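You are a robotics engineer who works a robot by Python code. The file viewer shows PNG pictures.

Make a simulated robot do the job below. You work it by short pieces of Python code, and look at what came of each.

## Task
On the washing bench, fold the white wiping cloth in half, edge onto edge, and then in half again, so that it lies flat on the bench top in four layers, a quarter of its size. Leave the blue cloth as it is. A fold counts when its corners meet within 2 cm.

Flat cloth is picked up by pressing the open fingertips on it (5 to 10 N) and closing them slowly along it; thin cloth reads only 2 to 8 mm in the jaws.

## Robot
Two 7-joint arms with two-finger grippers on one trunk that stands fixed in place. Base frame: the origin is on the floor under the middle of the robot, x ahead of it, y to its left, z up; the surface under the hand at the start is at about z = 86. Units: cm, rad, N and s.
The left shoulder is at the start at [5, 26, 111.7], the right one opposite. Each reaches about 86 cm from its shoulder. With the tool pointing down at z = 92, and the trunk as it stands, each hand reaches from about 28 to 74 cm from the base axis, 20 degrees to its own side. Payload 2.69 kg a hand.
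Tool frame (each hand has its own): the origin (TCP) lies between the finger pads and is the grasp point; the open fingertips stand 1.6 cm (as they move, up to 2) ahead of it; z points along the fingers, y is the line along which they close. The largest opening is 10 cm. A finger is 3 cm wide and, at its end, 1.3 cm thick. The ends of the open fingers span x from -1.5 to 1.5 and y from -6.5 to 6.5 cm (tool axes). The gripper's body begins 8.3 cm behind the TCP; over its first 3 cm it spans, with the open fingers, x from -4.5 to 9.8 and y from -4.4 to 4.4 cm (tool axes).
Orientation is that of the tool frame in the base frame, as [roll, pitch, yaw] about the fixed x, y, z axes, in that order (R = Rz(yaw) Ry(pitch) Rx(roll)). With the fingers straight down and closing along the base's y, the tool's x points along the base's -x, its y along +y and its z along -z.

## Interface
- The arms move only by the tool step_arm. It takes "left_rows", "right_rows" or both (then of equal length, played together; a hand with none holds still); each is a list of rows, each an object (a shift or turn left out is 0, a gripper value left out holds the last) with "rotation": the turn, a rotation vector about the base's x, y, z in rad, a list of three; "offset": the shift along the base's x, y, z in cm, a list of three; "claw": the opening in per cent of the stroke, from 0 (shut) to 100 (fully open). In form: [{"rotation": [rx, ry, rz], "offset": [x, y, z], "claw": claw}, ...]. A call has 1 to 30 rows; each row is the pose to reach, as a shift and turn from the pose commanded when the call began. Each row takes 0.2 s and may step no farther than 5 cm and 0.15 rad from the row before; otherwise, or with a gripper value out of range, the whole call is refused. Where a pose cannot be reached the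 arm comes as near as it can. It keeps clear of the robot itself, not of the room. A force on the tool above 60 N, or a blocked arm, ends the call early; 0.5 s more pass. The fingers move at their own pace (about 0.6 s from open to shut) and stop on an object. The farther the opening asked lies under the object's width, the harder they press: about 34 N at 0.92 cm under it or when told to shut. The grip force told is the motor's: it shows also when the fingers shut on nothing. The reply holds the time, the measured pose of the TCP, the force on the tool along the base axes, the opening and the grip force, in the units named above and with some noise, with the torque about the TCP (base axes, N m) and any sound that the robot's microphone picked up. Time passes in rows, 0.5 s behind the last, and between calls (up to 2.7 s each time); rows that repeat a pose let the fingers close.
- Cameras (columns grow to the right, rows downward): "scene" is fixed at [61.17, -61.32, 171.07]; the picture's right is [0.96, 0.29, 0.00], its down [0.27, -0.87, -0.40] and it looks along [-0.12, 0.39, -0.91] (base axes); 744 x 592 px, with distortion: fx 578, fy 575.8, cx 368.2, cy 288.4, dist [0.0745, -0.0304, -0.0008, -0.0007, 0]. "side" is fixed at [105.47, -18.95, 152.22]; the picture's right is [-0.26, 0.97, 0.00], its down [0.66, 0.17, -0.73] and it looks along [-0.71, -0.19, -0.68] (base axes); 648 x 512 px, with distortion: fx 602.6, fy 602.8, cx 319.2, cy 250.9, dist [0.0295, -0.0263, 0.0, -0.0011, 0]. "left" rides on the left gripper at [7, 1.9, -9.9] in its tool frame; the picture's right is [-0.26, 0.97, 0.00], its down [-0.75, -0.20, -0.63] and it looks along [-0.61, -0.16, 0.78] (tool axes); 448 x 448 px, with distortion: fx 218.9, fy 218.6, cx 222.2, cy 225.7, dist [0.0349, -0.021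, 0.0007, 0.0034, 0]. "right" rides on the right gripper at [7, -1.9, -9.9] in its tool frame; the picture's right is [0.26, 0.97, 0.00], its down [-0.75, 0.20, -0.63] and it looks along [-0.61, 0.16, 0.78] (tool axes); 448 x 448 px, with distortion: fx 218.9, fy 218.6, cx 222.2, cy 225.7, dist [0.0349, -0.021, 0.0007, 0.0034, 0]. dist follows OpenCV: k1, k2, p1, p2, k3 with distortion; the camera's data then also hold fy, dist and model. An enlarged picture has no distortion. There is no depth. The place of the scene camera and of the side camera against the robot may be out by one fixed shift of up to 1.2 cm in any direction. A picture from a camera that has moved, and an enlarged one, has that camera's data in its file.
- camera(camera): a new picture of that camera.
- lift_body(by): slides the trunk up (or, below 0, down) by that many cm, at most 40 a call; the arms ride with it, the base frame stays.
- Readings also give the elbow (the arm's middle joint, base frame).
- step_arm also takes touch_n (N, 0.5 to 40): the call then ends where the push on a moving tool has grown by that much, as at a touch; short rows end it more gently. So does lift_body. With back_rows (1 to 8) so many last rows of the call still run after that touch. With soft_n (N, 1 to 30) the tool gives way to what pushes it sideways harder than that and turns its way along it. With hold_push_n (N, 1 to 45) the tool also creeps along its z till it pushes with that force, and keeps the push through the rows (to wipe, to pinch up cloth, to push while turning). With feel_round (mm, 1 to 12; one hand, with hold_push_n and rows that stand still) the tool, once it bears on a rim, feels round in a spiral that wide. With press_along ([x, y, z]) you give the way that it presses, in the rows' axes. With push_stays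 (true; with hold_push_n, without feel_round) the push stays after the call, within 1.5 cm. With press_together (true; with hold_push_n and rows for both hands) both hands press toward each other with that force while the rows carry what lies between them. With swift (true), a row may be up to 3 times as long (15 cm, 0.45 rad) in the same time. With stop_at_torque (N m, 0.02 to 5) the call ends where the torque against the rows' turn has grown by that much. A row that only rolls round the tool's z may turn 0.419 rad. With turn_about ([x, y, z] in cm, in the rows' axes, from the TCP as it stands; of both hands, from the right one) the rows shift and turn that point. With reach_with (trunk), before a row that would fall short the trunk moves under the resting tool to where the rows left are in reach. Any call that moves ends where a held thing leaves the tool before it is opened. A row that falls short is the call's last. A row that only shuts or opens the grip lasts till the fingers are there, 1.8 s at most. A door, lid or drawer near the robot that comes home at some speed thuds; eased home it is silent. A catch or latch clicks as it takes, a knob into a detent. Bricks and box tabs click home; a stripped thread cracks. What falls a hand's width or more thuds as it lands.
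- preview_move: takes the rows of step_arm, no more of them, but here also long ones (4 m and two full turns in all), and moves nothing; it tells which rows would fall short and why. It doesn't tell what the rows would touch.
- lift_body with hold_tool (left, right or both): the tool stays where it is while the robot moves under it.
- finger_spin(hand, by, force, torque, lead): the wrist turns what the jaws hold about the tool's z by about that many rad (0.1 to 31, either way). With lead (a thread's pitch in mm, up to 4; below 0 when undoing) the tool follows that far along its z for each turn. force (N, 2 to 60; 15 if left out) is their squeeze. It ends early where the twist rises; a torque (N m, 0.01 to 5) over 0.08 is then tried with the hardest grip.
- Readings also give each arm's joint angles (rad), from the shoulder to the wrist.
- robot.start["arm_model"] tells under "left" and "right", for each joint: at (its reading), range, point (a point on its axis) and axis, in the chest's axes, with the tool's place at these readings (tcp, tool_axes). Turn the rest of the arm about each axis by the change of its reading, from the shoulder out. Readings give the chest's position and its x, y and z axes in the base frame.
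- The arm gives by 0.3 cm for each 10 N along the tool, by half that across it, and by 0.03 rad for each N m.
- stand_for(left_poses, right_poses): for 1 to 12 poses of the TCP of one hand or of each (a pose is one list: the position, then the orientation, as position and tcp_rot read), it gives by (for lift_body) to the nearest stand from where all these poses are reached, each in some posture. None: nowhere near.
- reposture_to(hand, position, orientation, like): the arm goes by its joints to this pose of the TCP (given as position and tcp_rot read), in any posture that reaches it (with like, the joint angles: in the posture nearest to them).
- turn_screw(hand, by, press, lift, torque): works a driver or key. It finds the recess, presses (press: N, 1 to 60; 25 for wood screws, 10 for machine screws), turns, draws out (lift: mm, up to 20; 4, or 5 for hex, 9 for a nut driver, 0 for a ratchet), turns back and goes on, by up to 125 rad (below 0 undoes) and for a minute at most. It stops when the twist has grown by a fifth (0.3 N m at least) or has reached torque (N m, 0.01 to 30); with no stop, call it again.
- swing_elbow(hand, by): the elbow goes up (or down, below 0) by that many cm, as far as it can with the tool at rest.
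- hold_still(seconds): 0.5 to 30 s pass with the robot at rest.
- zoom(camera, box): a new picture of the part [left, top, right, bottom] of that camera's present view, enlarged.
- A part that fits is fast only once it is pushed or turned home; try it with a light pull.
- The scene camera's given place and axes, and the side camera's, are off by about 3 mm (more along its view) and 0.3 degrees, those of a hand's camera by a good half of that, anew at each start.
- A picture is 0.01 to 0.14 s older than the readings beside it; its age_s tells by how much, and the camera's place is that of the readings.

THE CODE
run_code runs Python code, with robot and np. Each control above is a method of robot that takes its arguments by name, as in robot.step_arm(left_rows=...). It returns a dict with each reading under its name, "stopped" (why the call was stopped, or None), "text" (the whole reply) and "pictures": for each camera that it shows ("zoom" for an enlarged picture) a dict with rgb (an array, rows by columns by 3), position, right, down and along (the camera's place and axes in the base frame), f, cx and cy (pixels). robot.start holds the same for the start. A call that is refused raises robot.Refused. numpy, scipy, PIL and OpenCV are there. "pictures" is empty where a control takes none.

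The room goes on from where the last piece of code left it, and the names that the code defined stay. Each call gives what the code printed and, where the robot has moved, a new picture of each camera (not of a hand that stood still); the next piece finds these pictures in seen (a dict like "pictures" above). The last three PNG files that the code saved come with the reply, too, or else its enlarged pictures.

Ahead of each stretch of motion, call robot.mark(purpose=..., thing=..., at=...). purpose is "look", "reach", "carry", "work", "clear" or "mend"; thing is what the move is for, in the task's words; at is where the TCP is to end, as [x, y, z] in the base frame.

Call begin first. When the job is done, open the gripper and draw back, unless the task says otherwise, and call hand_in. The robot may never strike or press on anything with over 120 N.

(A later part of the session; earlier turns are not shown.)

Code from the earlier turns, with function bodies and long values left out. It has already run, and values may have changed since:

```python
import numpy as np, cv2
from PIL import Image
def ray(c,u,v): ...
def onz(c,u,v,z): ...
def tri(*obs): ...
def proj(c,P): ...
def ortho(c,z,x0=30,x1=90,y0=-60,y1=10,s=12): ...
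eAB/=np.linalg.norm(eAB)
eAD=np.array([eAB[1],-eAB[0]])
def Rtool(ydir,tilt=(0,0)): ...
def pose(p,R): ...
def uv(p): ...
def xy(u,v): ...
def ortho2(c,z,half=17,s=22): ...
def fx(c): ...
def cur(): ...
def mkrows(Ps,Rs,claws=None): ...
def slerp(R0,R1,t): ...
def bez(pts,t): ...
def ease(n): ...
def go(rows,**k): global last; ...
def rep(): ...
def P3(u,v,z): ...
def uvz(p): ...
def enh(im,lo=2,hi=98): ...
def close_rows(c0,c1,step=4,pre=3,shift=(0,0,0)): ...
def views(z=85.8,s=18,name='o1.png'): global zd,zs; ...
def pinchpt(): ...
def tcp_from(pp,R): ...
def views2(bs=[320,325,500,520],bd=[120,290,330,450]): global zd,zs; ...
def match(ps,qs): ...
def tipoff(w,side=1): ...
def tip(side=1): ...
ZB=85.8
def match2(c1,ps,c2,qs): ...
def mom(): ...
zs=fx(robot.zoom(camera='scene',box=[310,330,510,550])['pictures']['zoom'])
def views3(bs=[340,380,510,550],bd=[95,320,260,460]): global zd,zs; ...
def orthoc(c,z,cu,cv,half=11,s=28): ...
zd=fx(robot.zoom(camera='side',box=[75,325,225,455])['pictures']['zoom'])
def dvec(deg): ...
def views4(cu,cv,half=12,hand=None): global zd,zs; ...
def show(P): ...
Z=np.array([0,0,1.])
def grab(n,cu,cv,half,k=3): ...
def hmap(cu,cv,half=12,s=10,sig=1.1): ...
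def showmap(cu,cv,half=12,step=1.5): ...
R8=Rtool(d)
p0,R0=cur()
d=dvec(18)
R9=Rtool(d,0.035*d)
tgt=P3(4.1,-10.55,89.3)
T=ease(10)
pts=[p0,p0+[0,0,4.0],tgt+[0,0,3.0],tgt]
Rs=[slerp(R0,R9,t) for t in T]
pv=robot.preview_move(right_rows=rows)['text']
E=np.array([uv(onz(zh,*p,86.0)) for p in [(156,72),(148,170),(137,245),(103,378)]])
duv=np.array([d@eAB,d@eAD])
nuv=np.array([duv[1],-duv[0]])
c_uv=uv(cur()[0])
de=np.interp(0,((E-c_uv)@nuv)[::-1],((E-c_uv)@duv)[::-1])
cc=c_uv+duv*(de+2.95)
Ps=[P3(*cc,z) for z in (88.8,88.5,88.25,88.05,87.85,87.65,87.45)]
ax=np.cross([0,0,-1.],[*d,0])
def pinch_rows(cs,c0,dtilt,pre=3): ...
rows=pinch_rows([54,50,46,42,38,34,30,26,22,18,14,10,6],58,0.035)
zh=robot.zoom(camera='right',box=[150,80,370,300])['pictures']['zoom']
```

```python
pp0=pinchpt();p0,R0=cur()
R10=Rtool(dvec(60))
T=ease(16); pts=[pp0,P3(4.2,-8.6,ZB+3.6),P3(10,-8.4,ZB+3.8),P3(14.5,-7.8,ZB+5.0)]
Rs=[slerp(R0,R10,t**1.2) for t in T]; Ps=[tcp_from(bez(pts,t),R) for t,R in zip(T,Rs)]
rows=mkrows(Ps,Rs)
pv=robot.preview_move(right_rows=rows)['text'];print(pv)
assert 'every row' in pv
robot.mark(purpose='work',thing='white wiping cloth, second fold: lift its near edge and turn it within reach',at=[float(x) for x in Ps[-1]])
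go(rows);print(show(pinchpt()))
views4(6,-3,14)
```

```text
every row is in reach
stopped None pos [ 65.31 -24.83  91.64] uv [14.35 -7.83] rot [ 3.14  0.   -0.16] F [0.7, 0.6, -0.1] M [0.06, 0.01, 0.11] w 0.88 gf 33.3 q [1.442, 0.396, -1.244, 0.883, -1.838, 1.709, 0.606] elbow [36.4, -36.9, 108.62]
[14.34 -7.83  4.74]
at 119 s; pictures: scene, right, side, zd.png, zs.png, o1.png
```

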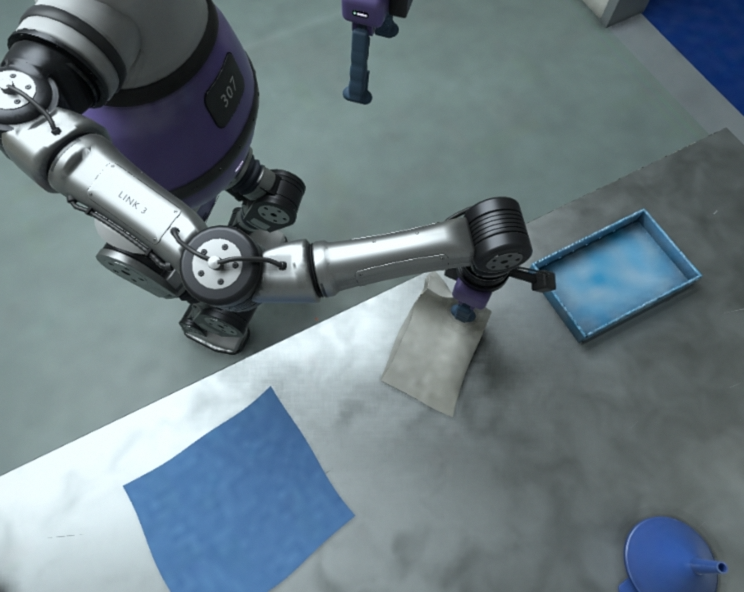

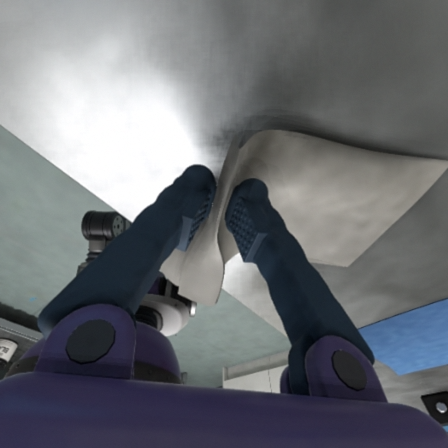

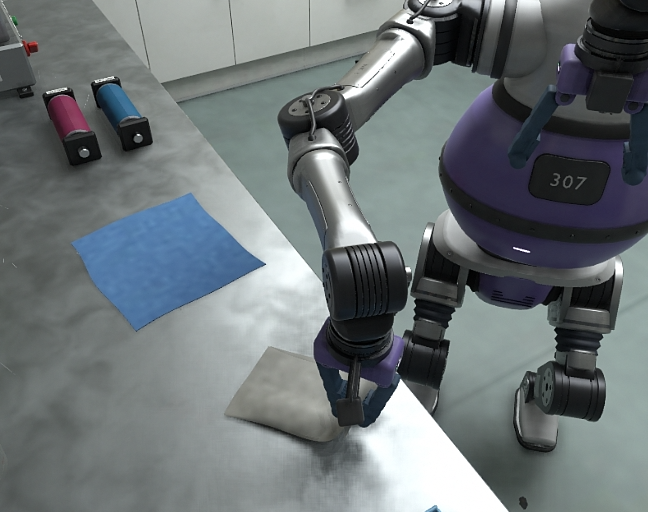

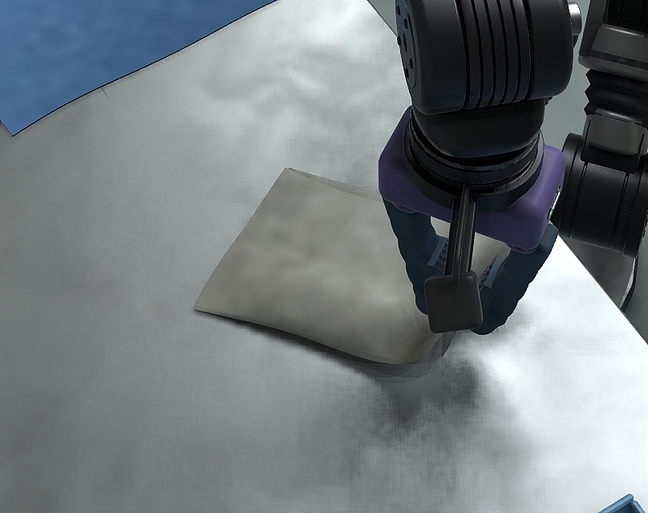

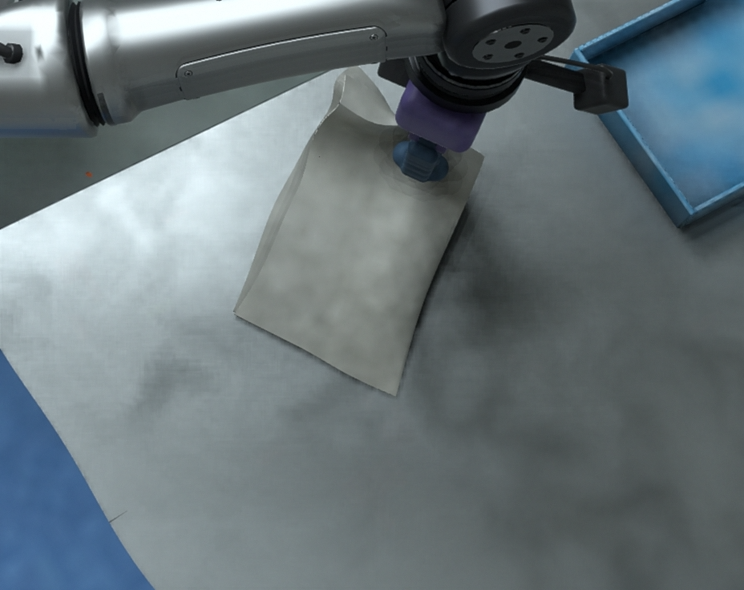

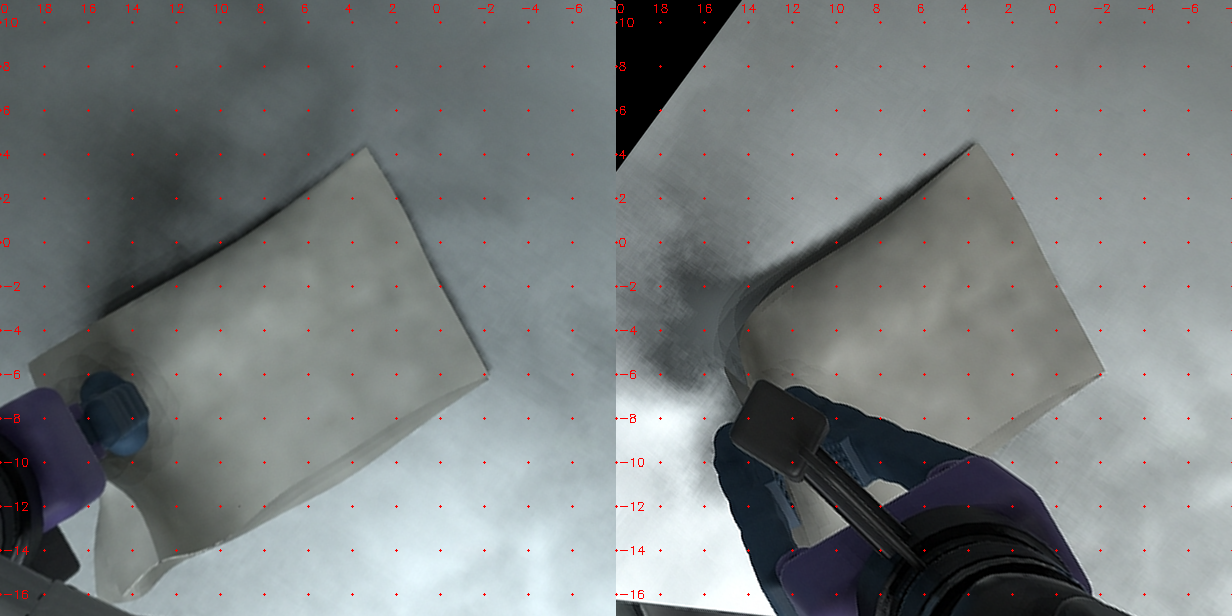

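```python
d=dvec(58); D3=np.array([*d,0]); F=P3(1.46,0.6,ZB)
def L3(x,h,n=0): return F-D3*x+Z*h+n*np.array([-d[1],d[0],0])
N3=np.array([-d[1],d[0],0]); print('n in uv',N3[:2]@eAB,N3[:2]@eAD)
def loc(P): q=np.array(P)-F; return np.array([-q@D3,q@N3,q[2]])
pp0=pinchpt();p0,R0=cur(); print(loc(pp0))
T=ease(16); pts=[pp0,L3(13.3,8.4),L3(10.5,10.4),L3(7.8,8.8)]
PP=[bez(pts,t) for t in T]
Rs=[slerp(R0,Rtool(d,-0.95*d),t**1.3) for t in T]; Ps=[tcp_from(p,R) for p,R in zip(PP,Rs)]
print(np.array([loc(p) for p in PP]))
rows=mkrows(Ps,Rs)
pv=robot.preview_move(right_rows=rows)['text'];print(pv)
assert 'every row' in pv
robot.mark(purpose='work',thing='white wiping cloth, second fold: near edge onto far edge',at=[float(x) for x in tcp_from(L3(5.5,2.6),Rs[-1])])
go(rows);print(loc(pinchpt()))
views4(6,-3,11)
```

```text
n in uv 0.5299192642332049 0.8480480961564261
[15.39 -0.32  4.74]
[[15.16 -0.29  5.13]
 [14.87 -0.25  5.6 ]
 [14.5  -0.21  6.14]
 [14.07 -0.17  6.71]
 [13.58 -0.13  7.28]
 [13.03 -0.09  7.83]
 [12.44 -0.06  8.33]
 [11.82 -0.04  8.74]
 [11.19 -0.02  9.05]
 [10.57 -0.01  9.26]
 [ 9.97 -0.01  9.35]
 [ 9.41 -0.    9.34]
 [ 8.9  -0.    9.26]
 [ 8.46 -0.    9.12]
 [ 8.09 -0.    8.96]
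 [ 7.8  -0.    8.8 ]]
every row is in reach
stopped None pos [ 64.69 -33.41  95.06] uv [ 7.27 -2.93] rot [-2.19  0.   -0.12] F [-0.5, 0.2, -0.3] M [-0.03, 0.02, -0.02] w 0.85 gf 32.8 q [1.234, 0.644, -0.777, 0.679, -1.241, 1.644, 0.106] elbow [31.19, -45.0, 104.26]
[7.7  0.09 8.62]
at 127 s; pictures: scene, right, side, zd.png, zs.png, o1.png
```

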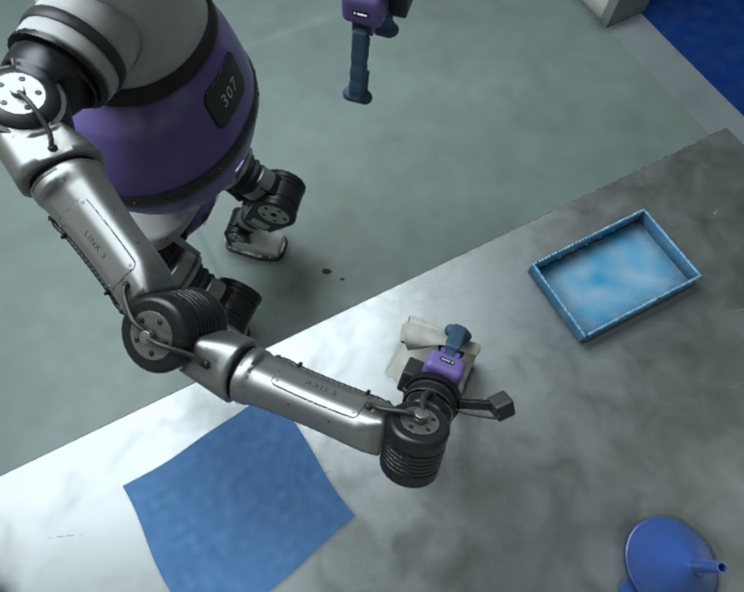

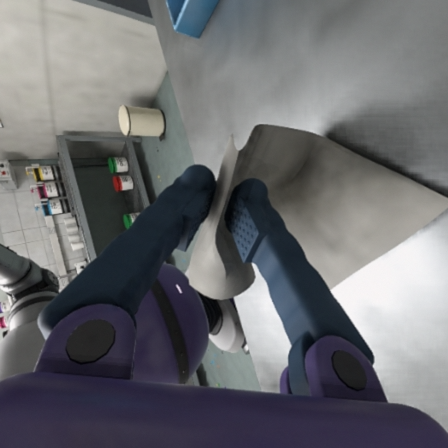

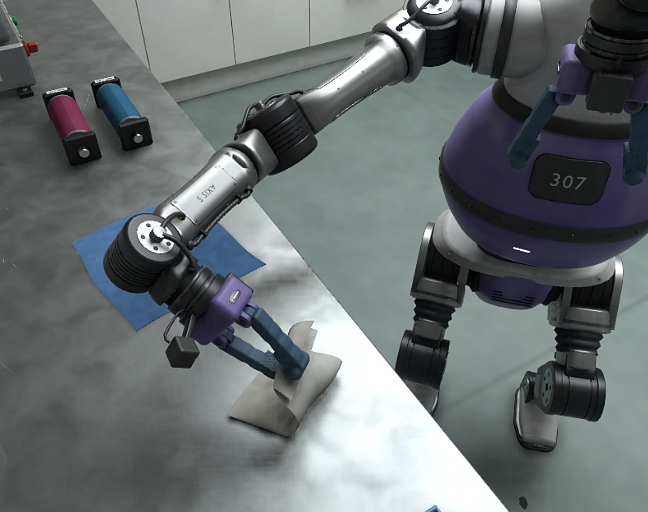

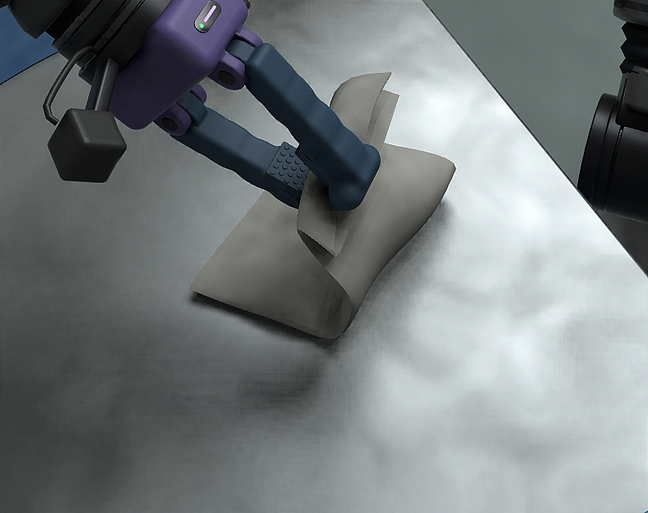

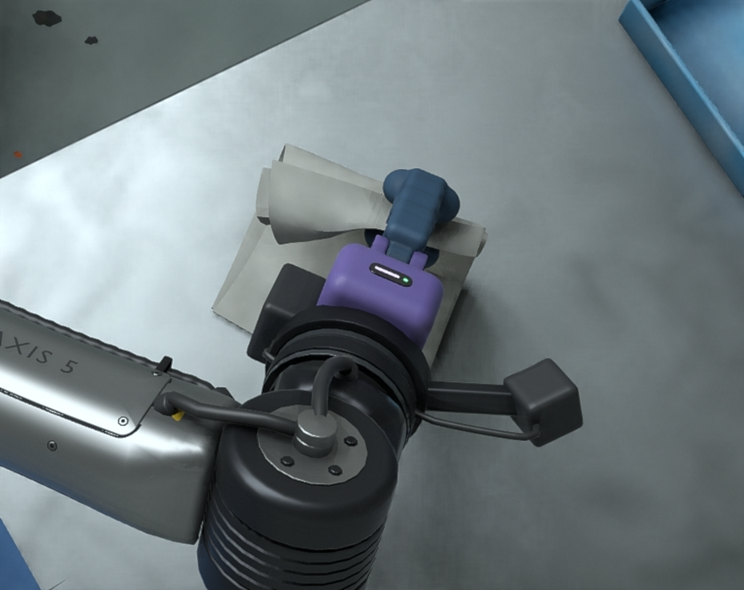

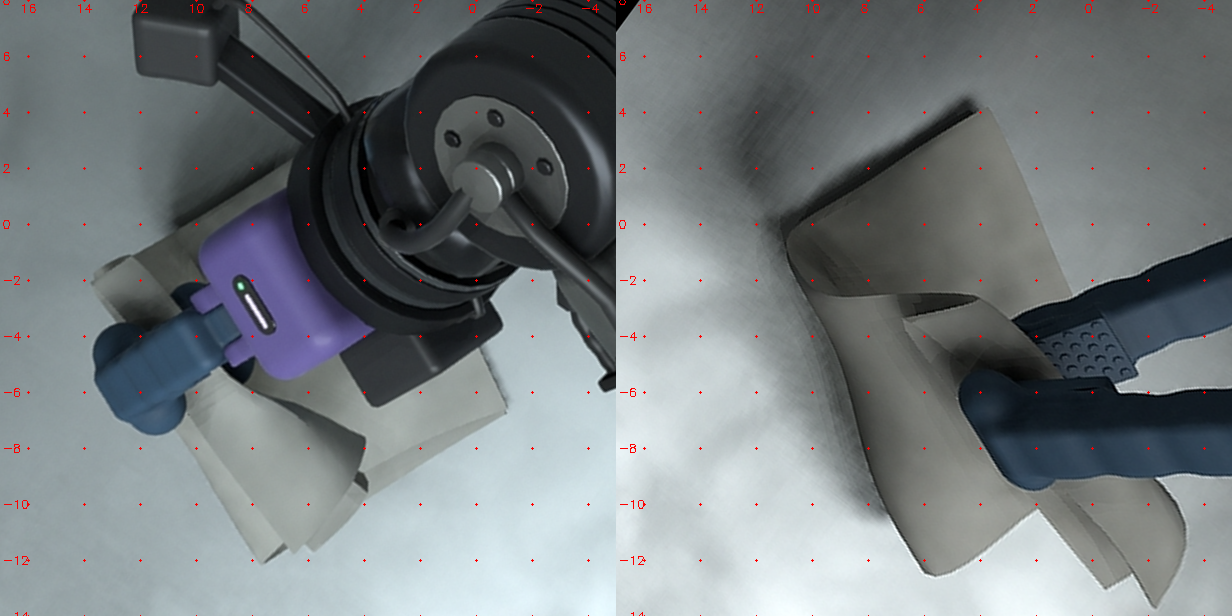

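```python
zh=robot.zoom(camera='right',box=[215,95,448,328])['pictures']['zoom'];Image.fromarray(zh['rgb']).save('zh.png')
za=fx(robot.zoom(camera='side',box=[215,310,355,450])['pictures']['zoom']);Image.fromarray(za['rgb']).save('a.png')
r=seen['right']
def match3(c1,ps,c2,qs):
    qs=np.array(qs,float); Q=np.concatenate([np.linspace(a,b,30) for a,b in zip(qs,qs[1:])]); out=[]
    for p in ps:
        res=[tri((c1,*p),(c2,*q)) for q in Q]; i=np.argmin([r[1][0] for r in res]); out.append(loc(res[i][0])); print(p,out[-1],round(res[i][1][0],3))
    return np.array(out)
o=match3(r,[(447,200),(400,174),(360,154),(324,136),(300,130),(275,126),(256,125),(248,139),(240,150)],zd,[(191,290),(260,315),(325,338),(338,337),(348,322),(353,308),(345,290),(325,266),(305,245),(297,232)])
print(np.cumsum(np.linalg.norm(np.diff(o,axis=0),axis=1)))
print('free far',loc(onz(zs,212,311,86.1)),'tube far',loc(onz(zd,191,290,86.2)))
print('free bend',loc(tri((zs,286,145),(zd,454,165))[0]))
```

```text
(447, 200) [ 0.36  3.92 -0.55] 0.01
(400, 174) [ 2.95  4.08 -0.21] 0.011
(360, 154) [ 5.58  4.1  -0.16] 0.006
(324, 136) [8.33 4.16 0.18] 0.002
(300, 130) [9.31 4.13 1.85] 0.0
(275, 126) [9.78 4.11 4.02] 0.003
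(256, 125) [8.85 4.35 6.78] 0.001
(248, 139) [7.22 4.21 8.75] 0.002
(240, 150) [6.98 3.94 9.15] 0.198
[ 2.62  5.25  8.02  9.95 12.17 15.09 17.65 18.19]
free far [ 1.57 -7.44  0.3 ] tube far [0.29 4.42 0.4 ]
free bend [11.11 -7.27  2.38]
at 127 s; pictures: zh.png, a.png
```

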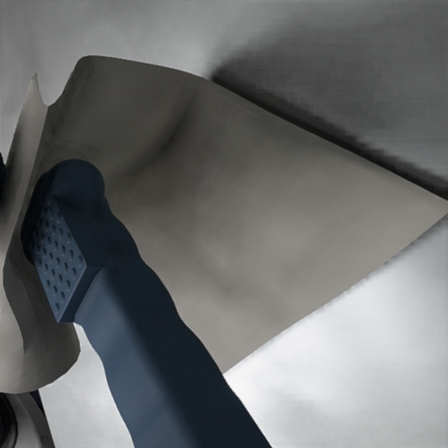

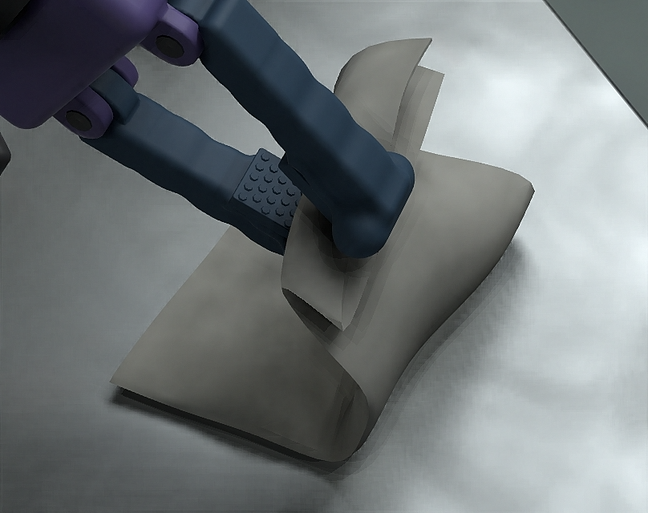

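```python
pp0=pinchpt();p0,R0=cur()
T=ease(6); pts=[pp0,L3(7.8,7.3),L3(7.5,5.8)]
Rs=[slerp(R0,Rtool(d,-1.0*d),t) for t in T]; Ps=[tcp_from(bez(pts,t),R) for t,R in zip(T,Rs)]
rows=mkrows(Ps,Rs)
pv=robot.preview_move(right_rows=rows)['text'];print(pv)
assert 'every row' in pv
go(rows);print(loc(pinchpt()))
def views5():
    global zs,zd,zh
    zh=robot.zoom(camera='right',box=[170,70,448,348])['pictures']['zoom'];Image.fromarray(zh['rgb']).save('zh.png')
    zd=fx(robot.zoom(camera='side',box=[200,320,370,460])['pictures']['zoom']);Image.fromarray(zd['rgb']).save('zd.png')
    zs=fx(robot.zoom(camera='scene',box=[360,295,520,430])['pictures']['zoom']);Image.fromarray(zs['rgb']).save('zs.png')
views5()
```

```text
every row is in reach
stopped None pos [ 64.66 -33.69  92.28] uv [ 7.04 -2.78] rot [-2.15 -0.   -0.11] F [0.8, -0.3, -0.3] M [-0.1, 0.04, -0.03] w 0.85 gf 32.0 q [1.197, 0.618, -0.764, 0.6, -1.22, 1.637, 0.016] elbow [31.26, -43.87, 103.12]
[7.44 0.09 5.88]
at 128 s; pictures: scene, right, side, zh.png, zd.png, zs.png
```

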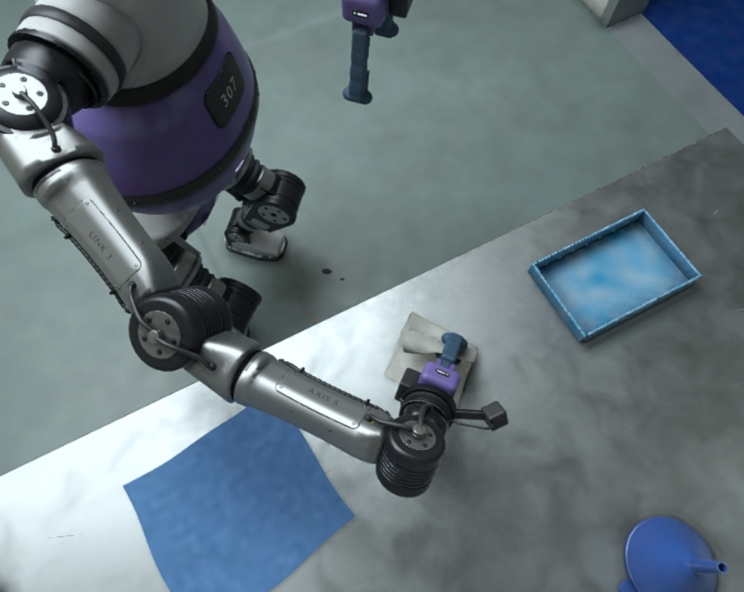

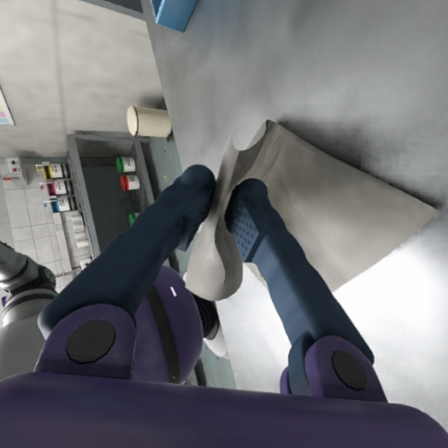

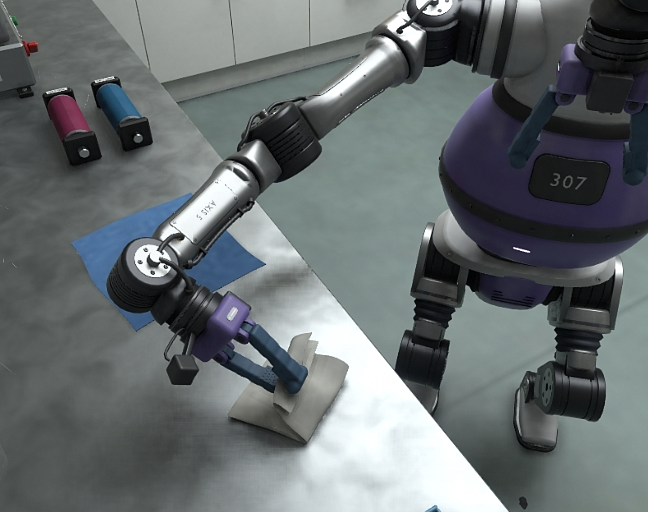

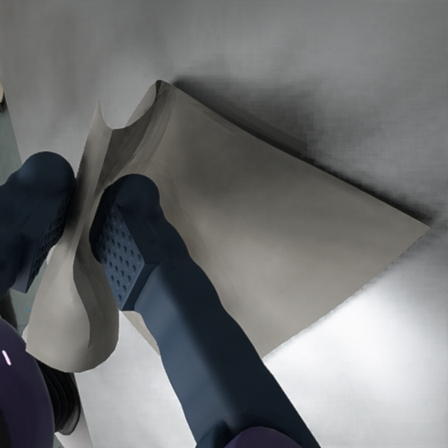

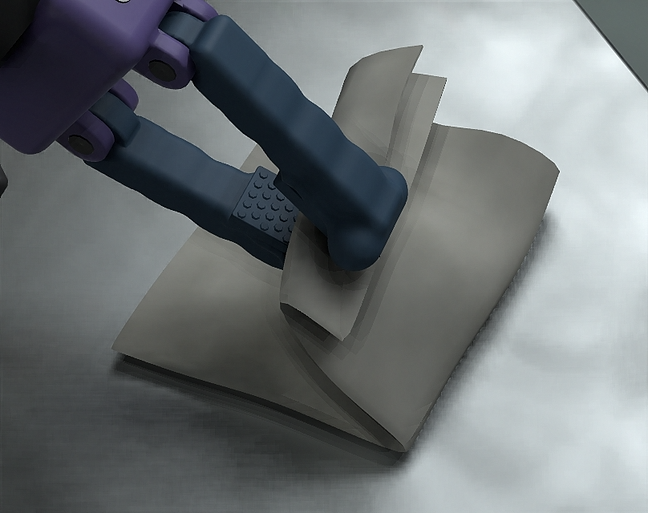

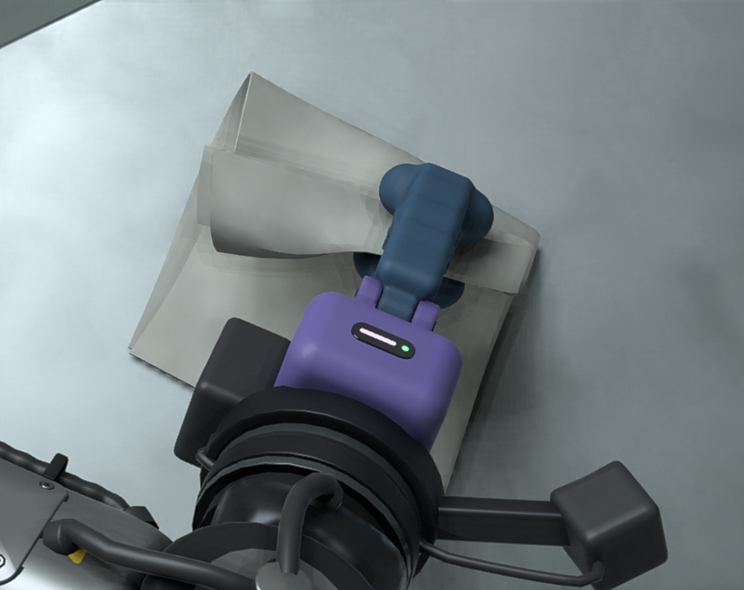

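```python
for n,c1,p,c2,q in [('tube far',zh,(431,227),zd,(112,347)),('tube crease',zh,(162,80),zd,(405,451)),('tube crease s',zs,(540,235),zd,(405,451)),('free crease',zs,(251,72),zd,(560,172)),('tube apex',zs,(514,294),zd,(280,303)),('tube edge',zh,(99,98),zd,(343,340)),('B',zs,(211,149),zd,(422,45))]:
    P,e=tri((c1,*p),(c2,*q)); print(n,loc(P),round(e[0],2))
print('free far',loc(onz(zs,128,350,86.0)))
```

```text
tube far [0.16 4.21 0.1 ] 0.06
tube crease [11.06  4.2   0.47] 0.13
tube crease s [11.03  4.23  0.32] 0.04
free crease [12.21 -7.37  1.43] 0.0
tube apex [6.67 3.85 5.94] 0.05
tube edge [8.88 3.94 5.4 ] 0.12
B [ 7.06 -7.07  6.59] 0.04
free far [ 1.36 -7.45  0.2 ]
at 128 s; pictures: none, as the robot has not moved
```

```python
pp0=pinchpt();p0,R0=cur()
T=ease(7); pts=[pp0,L3(6.5,4.6),L3(6.1,3.0)]
Rf=Rtool(d,-0.65*d)
Rs=[slerp(R0,Rf,t) for t in T]; Ps=[tcp_from(bez(pts,t),R) for t,R in zip(T,Rs)]; cl=[None]*7
pf=Ps[-1]; print(Rf[:,1])
for w in (2.0,3.2,4.4,5.6,6.5):
    Ps.append(pf-Rf[:,1]*(w-0.85)/2); Rs.append(Rf); cl.append(w*10)
print(loc(Ps[-1]+Rf@tipoff(6.5,1)),loc(Ps[-1]+Rf@tipoff(6.5,-1)))
rows=mkrows(Ps,Rs,cl)
pv=robot.preview_move(right_rows=rows)['text'];print(pv)
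assert 'every row' in pv
go(rows);print(loc(tip(1)))
views5()
```

```text
[-0.09 -0.79 -0.61]
[5.15 0.   2.14] [11.68  0.    7.1 ]
every row is in reach
stopped None pos [ 64.67 -32.48  91.25] uv [ 7.99 -3.53] rot [-2.49 -0.   -0.12] F [-0.4, -0.1, -0.1] M [-0.01, 0.0, 0.01] w 6.46 gf 0.0 q [1.248, 0.649, -0.92, 0.822, -1.429, 1.573, 0.22] elbow [31.0, -44.72, 104.34]
[ 5.22 -0.04  2.01]
at 131 s; pictures: scene, right, side, zh.png, zd.png, zs.png
```

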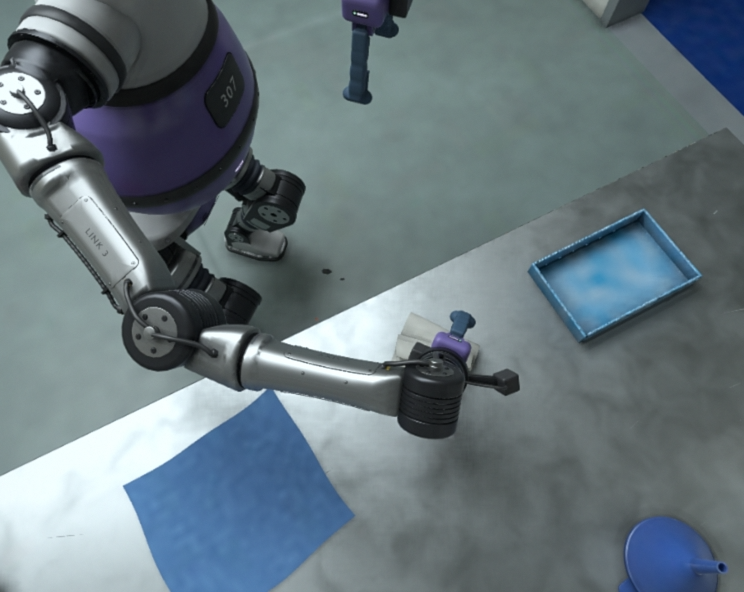

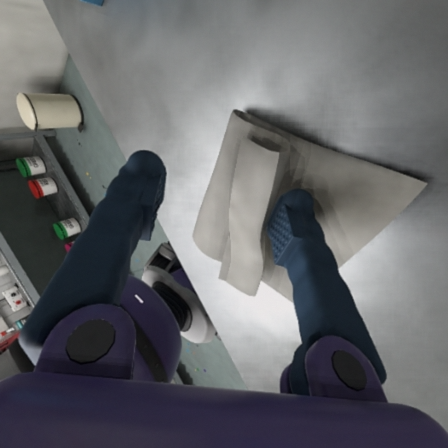

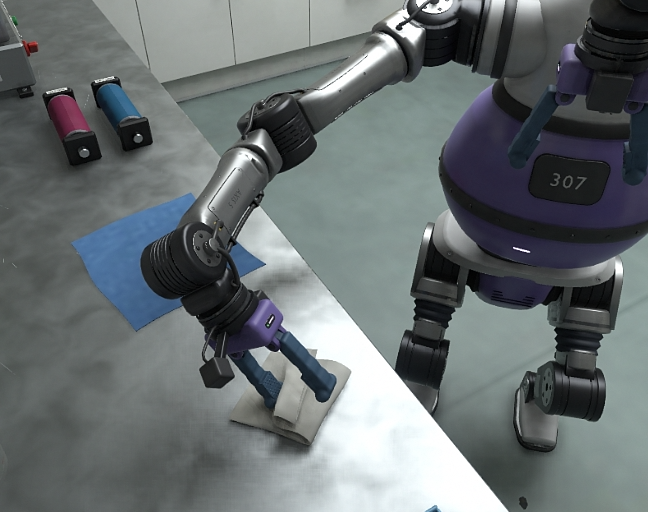

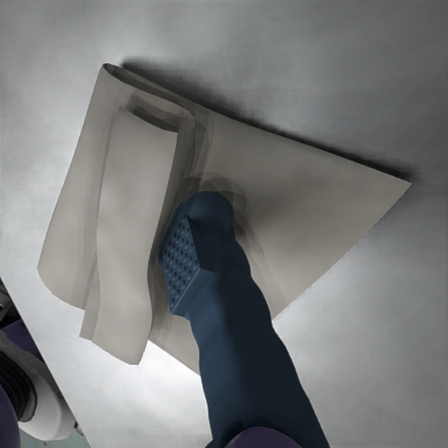

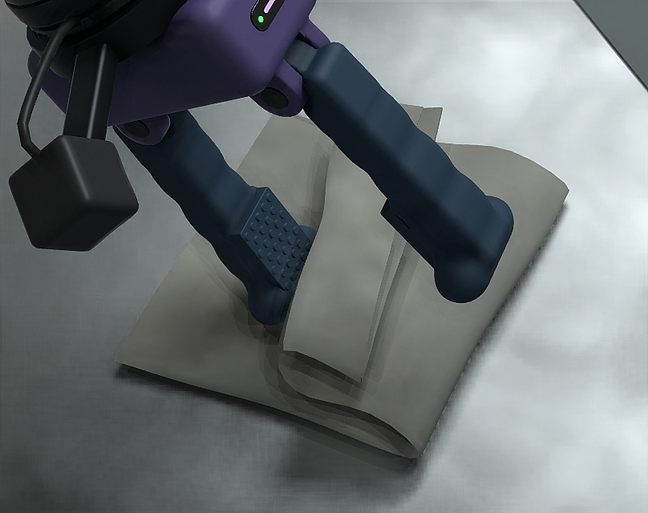

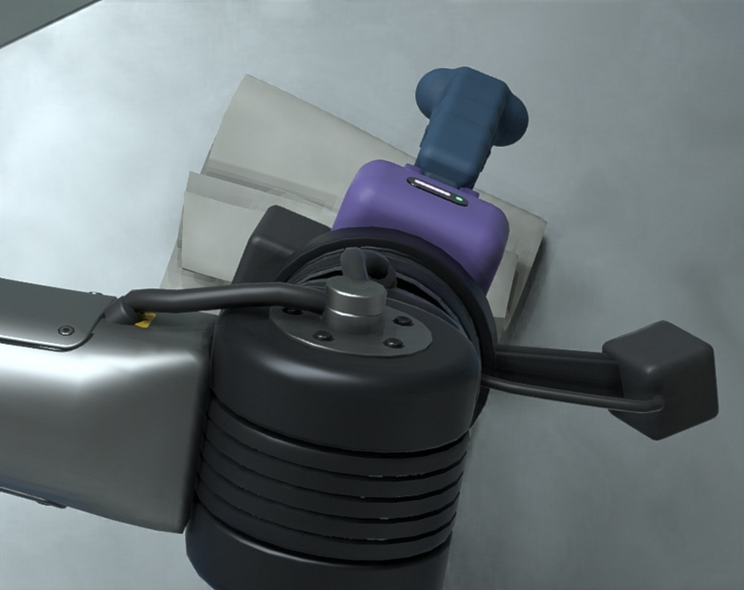

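```python
for n,c1,p,c2,q in [('tube edge',zh,(120,106),zd,(362,382)),('tube apex',zh,(178,132),zd,(284,351)),('tube crease',zh,(105,64),zd,(420,457)),('tube far',zh,(411,182),zd,(117,360)),('inner free edge',zs,(190,172),zd,(442,108)),('free crease',zs,(246,73),zd,(569,190))]:
    P,e=tri((c1,*p),(c2,*q)); print(n,loc(P),round(e[0],2))
t0=tip(1);p0,R0=cur(); w=6.5
T=ease(9); pts=[t0,L3(2.0,2.2),L3(-1.2,2.7)]
Rs=[slerp(R0,Rtool(d,-0.3*d),t) for t in T]; Ps=[bez(pts,t)-R@tipoff(w,1) for t,R in zip(T,Rs)]
print(np.array([loc(p+R@tipoff(w,-1)) for p,R in zip(Ps,Rs)]))
rows=mkrows(Ps,Rs)
pv=robot.preview_move(right_rows=rows)['text'];print(pv)
assert 'every row' in pv
robot.mark(purpose='clear',thing='white wiping cloth',at=[float(x) for x in Ps[-1]])
go(rows);print(loc(tip(1)),loc(tip(-1)))
views5()
```

```text
tube edge [9.39 3.6  2.86] 0.21
tube apex [6.8  3.89 3.57] 0.22
tube crease [11.71  4.24  0.77] 0.25
tube far [ 0.37  4.32 -0.48] 0.06
inner free edge [ 7.49 -7.8   2.39] 0.02
free crease [12.54 -7.6   0.25] 0.03
[[11.4  -0.03  6.85]
 [10.93 -0.02  6.66]
 [10.33 -0.02  6.43]
 [ 9.65 -0.01  6.17]
 [ 8.93 -0.    5.9 ]
 [ 8.21 -0.    5.65]
 [ 7.56  0.    5.43]
 [ 7.02  0.    5.25]
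 [ 6.63 -0.    5.12]]
every row is in reach
stopped None pos [ 63.95 -37.61  90.83] uv [ 3.54 -0.87] rot [-2.84  0.   -0.12] F [-0.1, 0.0, -0.2] M [0.0, 0.01, 0.01] w 6.46 gf 0.1 q [1.347, 0.672, -1.075, 0.843, -1.642, 1.641, 0.255] elbow [31.3, -45.37, 106.76]
[-0.98 -0.16  2.65] [ 6.8  -0.13  5.09]
at 134 s; pictures: scene, right, side, zh.png, zd.png, zs.png
```

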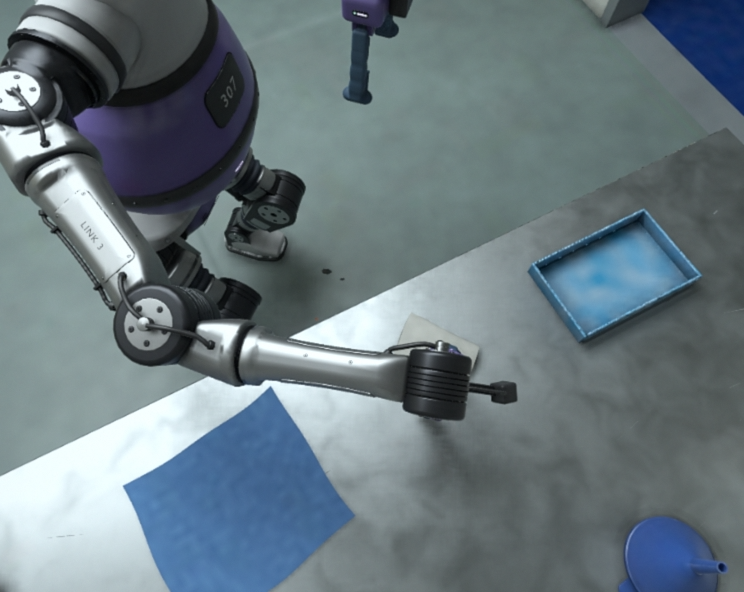

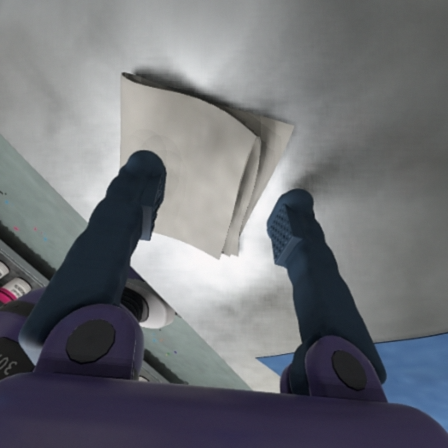

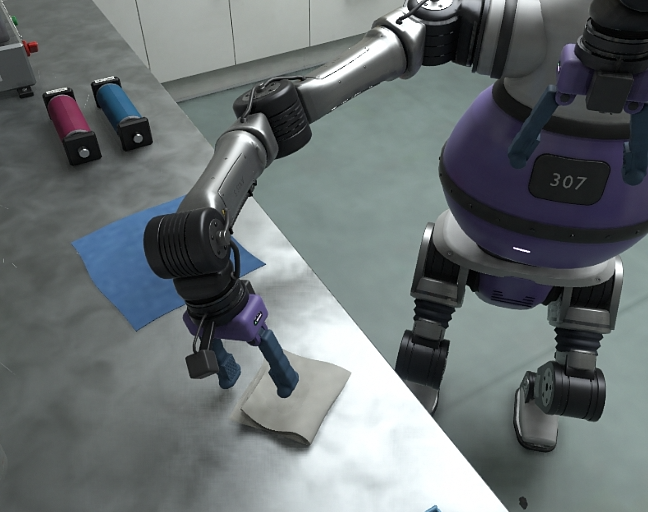

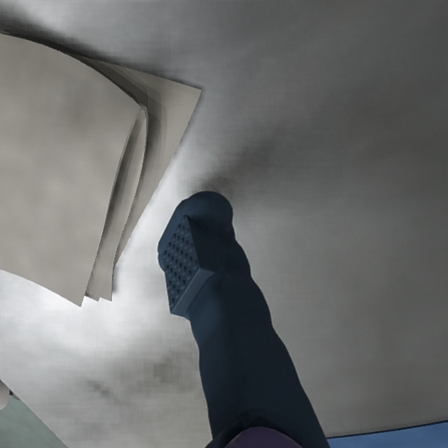

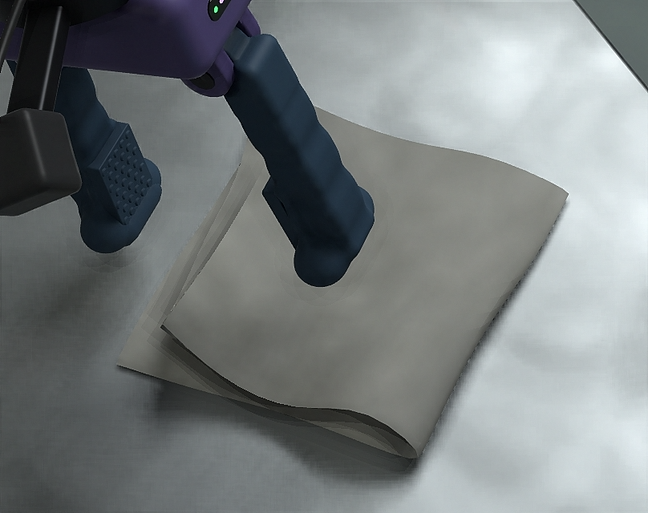

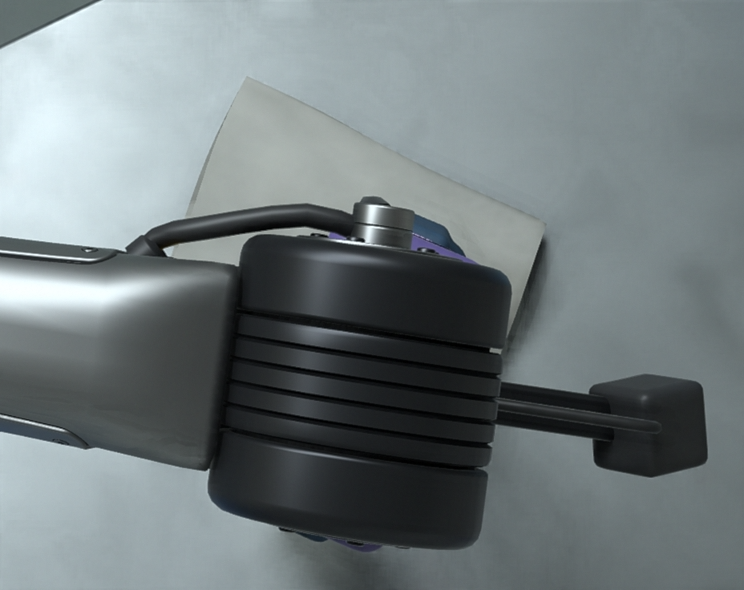

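```python
zh2=robot.zoom(camera='right',box=[100,55,320,275])['pictures']['zoom'];Image.fromarray(zh2['rgb']).save('zh.png')
zh3=robot.zoom(camera='right',box=[195,205,270,280])['pictures']['zoom'];Image.fromarray(zh3['rgb']).save('zh3.png')
zh4=robot.zoom(camera='right',box=[225,95,305,175])['pictures']['zoom'];Image.fromarray(zh4['rgb']).save('zh4.png')
for n,c1,p,c2,q in [('top tube corner',zh,(143,105),zd,(162,326)),('tube far',zh,(202,90),zd,(117,364))]:
    P,e=tri((c1,*p),(c2,*q)); print(n,loc(P),round(e[0],2))
r=seen['right']
o=match3(r,[(122,73),(135,79),(155,85),(180,91),(205,99),(230,113),(258,135)],zd,[(417,457),(412,445),(395,428),(370,415),(340,408),(300,406),(270,399),(230,380),(195,354),(162,326)])
```

```text
top tube corner [2.15 3.87 2.12] 0.11
tube far [ 0.41  4.44 -0.49] 0.05
(122, 73) [10.8   4.42  2.  ] 0.074
(135, 79) [11.    3.99  0.51] 0.0
(155, 85) [8.92 4.29 1.65] 0.003
(180, 91) [7.6  4.34 1.07] 0.005
(205, 99) [6.15 4.3  0.57] 0.001
(230, 113) [4.49 3.98 0.24] 0.0
(258, 135) [2.35 3.4  0.48] 0.003
at 134 s; pictures: zh.png, zh3.png, zh4.png
```

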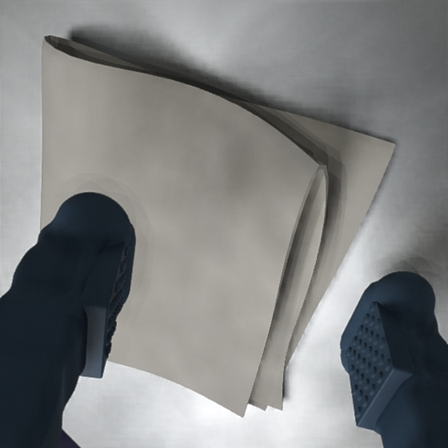

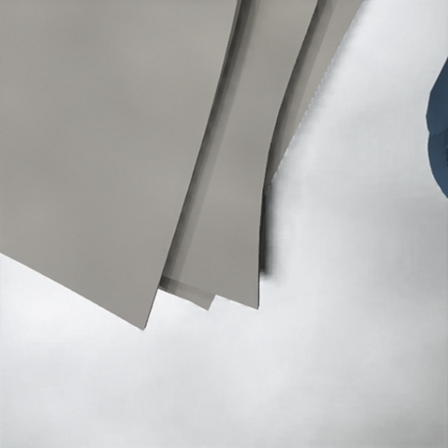

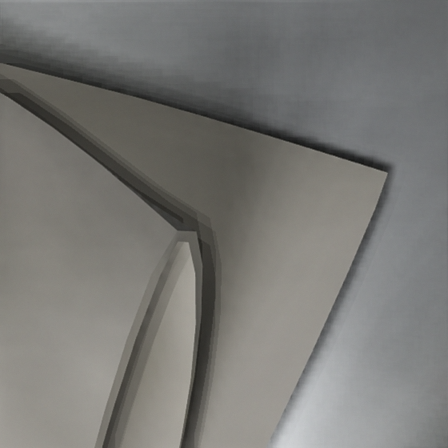

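```python
for n,p in [('L4',(144,329)),('L3',(259,309)),('L2',(209,310))]:
    print(n,[loc(onz(zh3,*p,ZB+h)) for h in (0.2,0.8,1.4)])
print('top tube',[loc(onz(zh4,186,232,ZB+h)) for h in (0.5,1.2,2.0)],'bottom tube',[loc(onz(zh4,388,172,ZB+h)) for h in (0,0.3)])
print('side top tube',[loc(onz(zd,162,326,ZB+h)) for h in (0.5,1.2,2.0)],'bottom tube',[loc(onz(zd,117,364,ZB+h)) for h in (0,0.3)])
print('crease',loc(tri((zs,545,222),(zd,417,457))[0]),loc(tri((zs,247,77),(zd,569,195))[0]))
zl=robot.camera(camera='left')['pictures']['left']
w_=proj(zl,[L3(x,n,0)[[0,1,2]] if False else L3(x,0,n) for x in (-2,14) for n in (-10,7)]);print(w_)
zl2=robot.zoom(camera='left',box=[int(w_[:,0].min()),int(w_[:,1].min()),int(w_[:,0].max()),int(w_[:,1].max())])['pictures']['zoom'];Image.fromarray(zl2['rgb']).save('zl.png')
```

```text
L4 [array([ 1.87, -8.59,  0.2 ]), array([ 1.84, -7.97,  0.8 ]), array([ 1.81, -7.34,  1.4 ])]
L3 [array([ 0.31, -7.19,  0.2 ]), array([ 0.34, -6.62,  0.8 ]), array([ 0.38, -6.05,  1.4 ])]
L2 [array([ 1.02, -7.63,  0.2 ]), array([ 1.02, -7.04,  0.8 ]), array([ 1.03, -6.45,  1.4 ])]
top tube [array([2.3 , 3.32, 0.5 ]), array([2.25, 3.49, 1.2 ]), array([2.19, 3.69, 2.  ])] bottom tube [array([0.49, 4.49, 0.  ]), array([0.5 , 4.53, 0.3 ])]
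side top tube [array([1.5, 3.1, 0.5]), array([1.76, 3.48, 1.2 ]), array([2.06, 3.91, 2.  ])] bottom tube [array([0.57, 4.73, 0.  ]), array([0.68, 4.88, 0.3 ])]
crease [11.51  4.26  0.35] [12.54 -7.56 -0.02]
[[ 73.01 202.9 ]
 [110.07 257.39]
 [145.82 193.84]
 [169.78 251.24]]
at 134 s; pictures: zl.png
```

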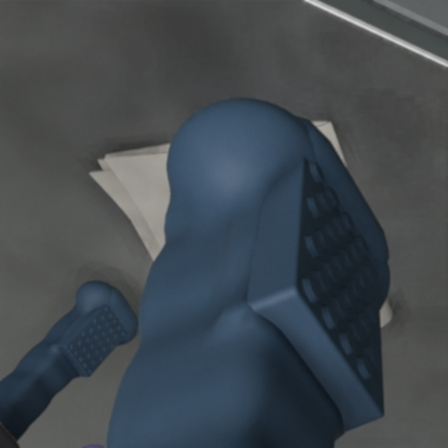

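```python
t0=tip(-1);p0,R0=cur()
Rq=Rtool(d,0.1*d)
T=ease(8); pts=[t0,L3(6.9,6.0,0.5),L3(10.1,5.6,2.4),L3(10.1,3.5,2.4)]
Rs=[slerp(R0,Rq,min(1,t*1.25)) for t in T]; W=[6.5,6.5,6.1,5.7,5.3,5.3,5.3,5.3]
Ps=[bez(pts,t)-R@tipoff(w,-1) for t,R,w in zip(T,Rs,W)]
print(np.array([loc(p+R@tipoff(w,1)) for p,R,w in zip(Ps,Rs,W)]))
rows=mkrows(Ps,Rs,[w*10 for w in W])
pv=robot.preview_move(right_rows=rows)['text'];print(pv)
assert 'every row' in pv
robot.mark(purpose='work',thing='white wiping cloth, press and smooth the second fold',at=[float(x) for x in L3(10.1,1.6,2.4)-Rq@tipoff(5.3,-1)])
go(rows)
Ps=[L3(10.1,h,2.4)-Rq@tipoff(5.3,-1) for h in (3.0,2.6,2.25,1.95,1.7,1.5,1.3,1.1,0.9)]
go(mkrows(Ps,[Rq]*len(Ps)),touch_n=4);print(loc(tip(-1)),loc(tip(1)))
views5()
zh=robot.zoom(camera='right',box=[110,80,350,320])['pictures']['zoom'];Image.fromarray(zh['rgb']).save('zh.png')
```

```text
[[-1.03  0.02  3.15]
 [-0.85  0.35  3.81]
 [ 0.    0.82  4.53]
 [ 1.1   1.36  5.04]
 [ 2.23  1.86  5.27]
 [ 2.81  2.2   5.25]
 [ 3.07  2.36  4.68]
 [ 3.13  2.4   4.2 ]]
every row is in reach
stopped None pos [ 67.   -33.78  90.97] uv [ 8.44 -0.9 ] rot [ 3.04  0.   -0.12] F [0.3, -0.2, -0.4] M [0.0, 0.01, 0.0] w 5.35 gf 0.0 q [1.475, 0.414, -1.292, 0.677, -1.911, 1.689, 0.351] elbow [35.82, -37.33, 109.1]
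stopped stopped in row 8 (right hand): the force on the tool changed by as much as was asked; the commanded pose now lies on the row's line, as far along as the tool got pos [ 67.13 -33.87  89.31] uv [ 8.45 -0.74] rot [ 3.04  0.   -0.12] F [0.0, -0.5, 2.6] M [0.04, 0.0, -0.04] w 5.35 gf 0.1 q [1.449, 0.415, -1.295, 0.679, -1.911, 1.662, 0.354] elbow [35.99, -37.51, 108.31]
[10.01  2.56  1.91] [3.   2.57 2.63]
at 138 s; pictures: scene, right, side, zd.png, zs.png, zh.png
```

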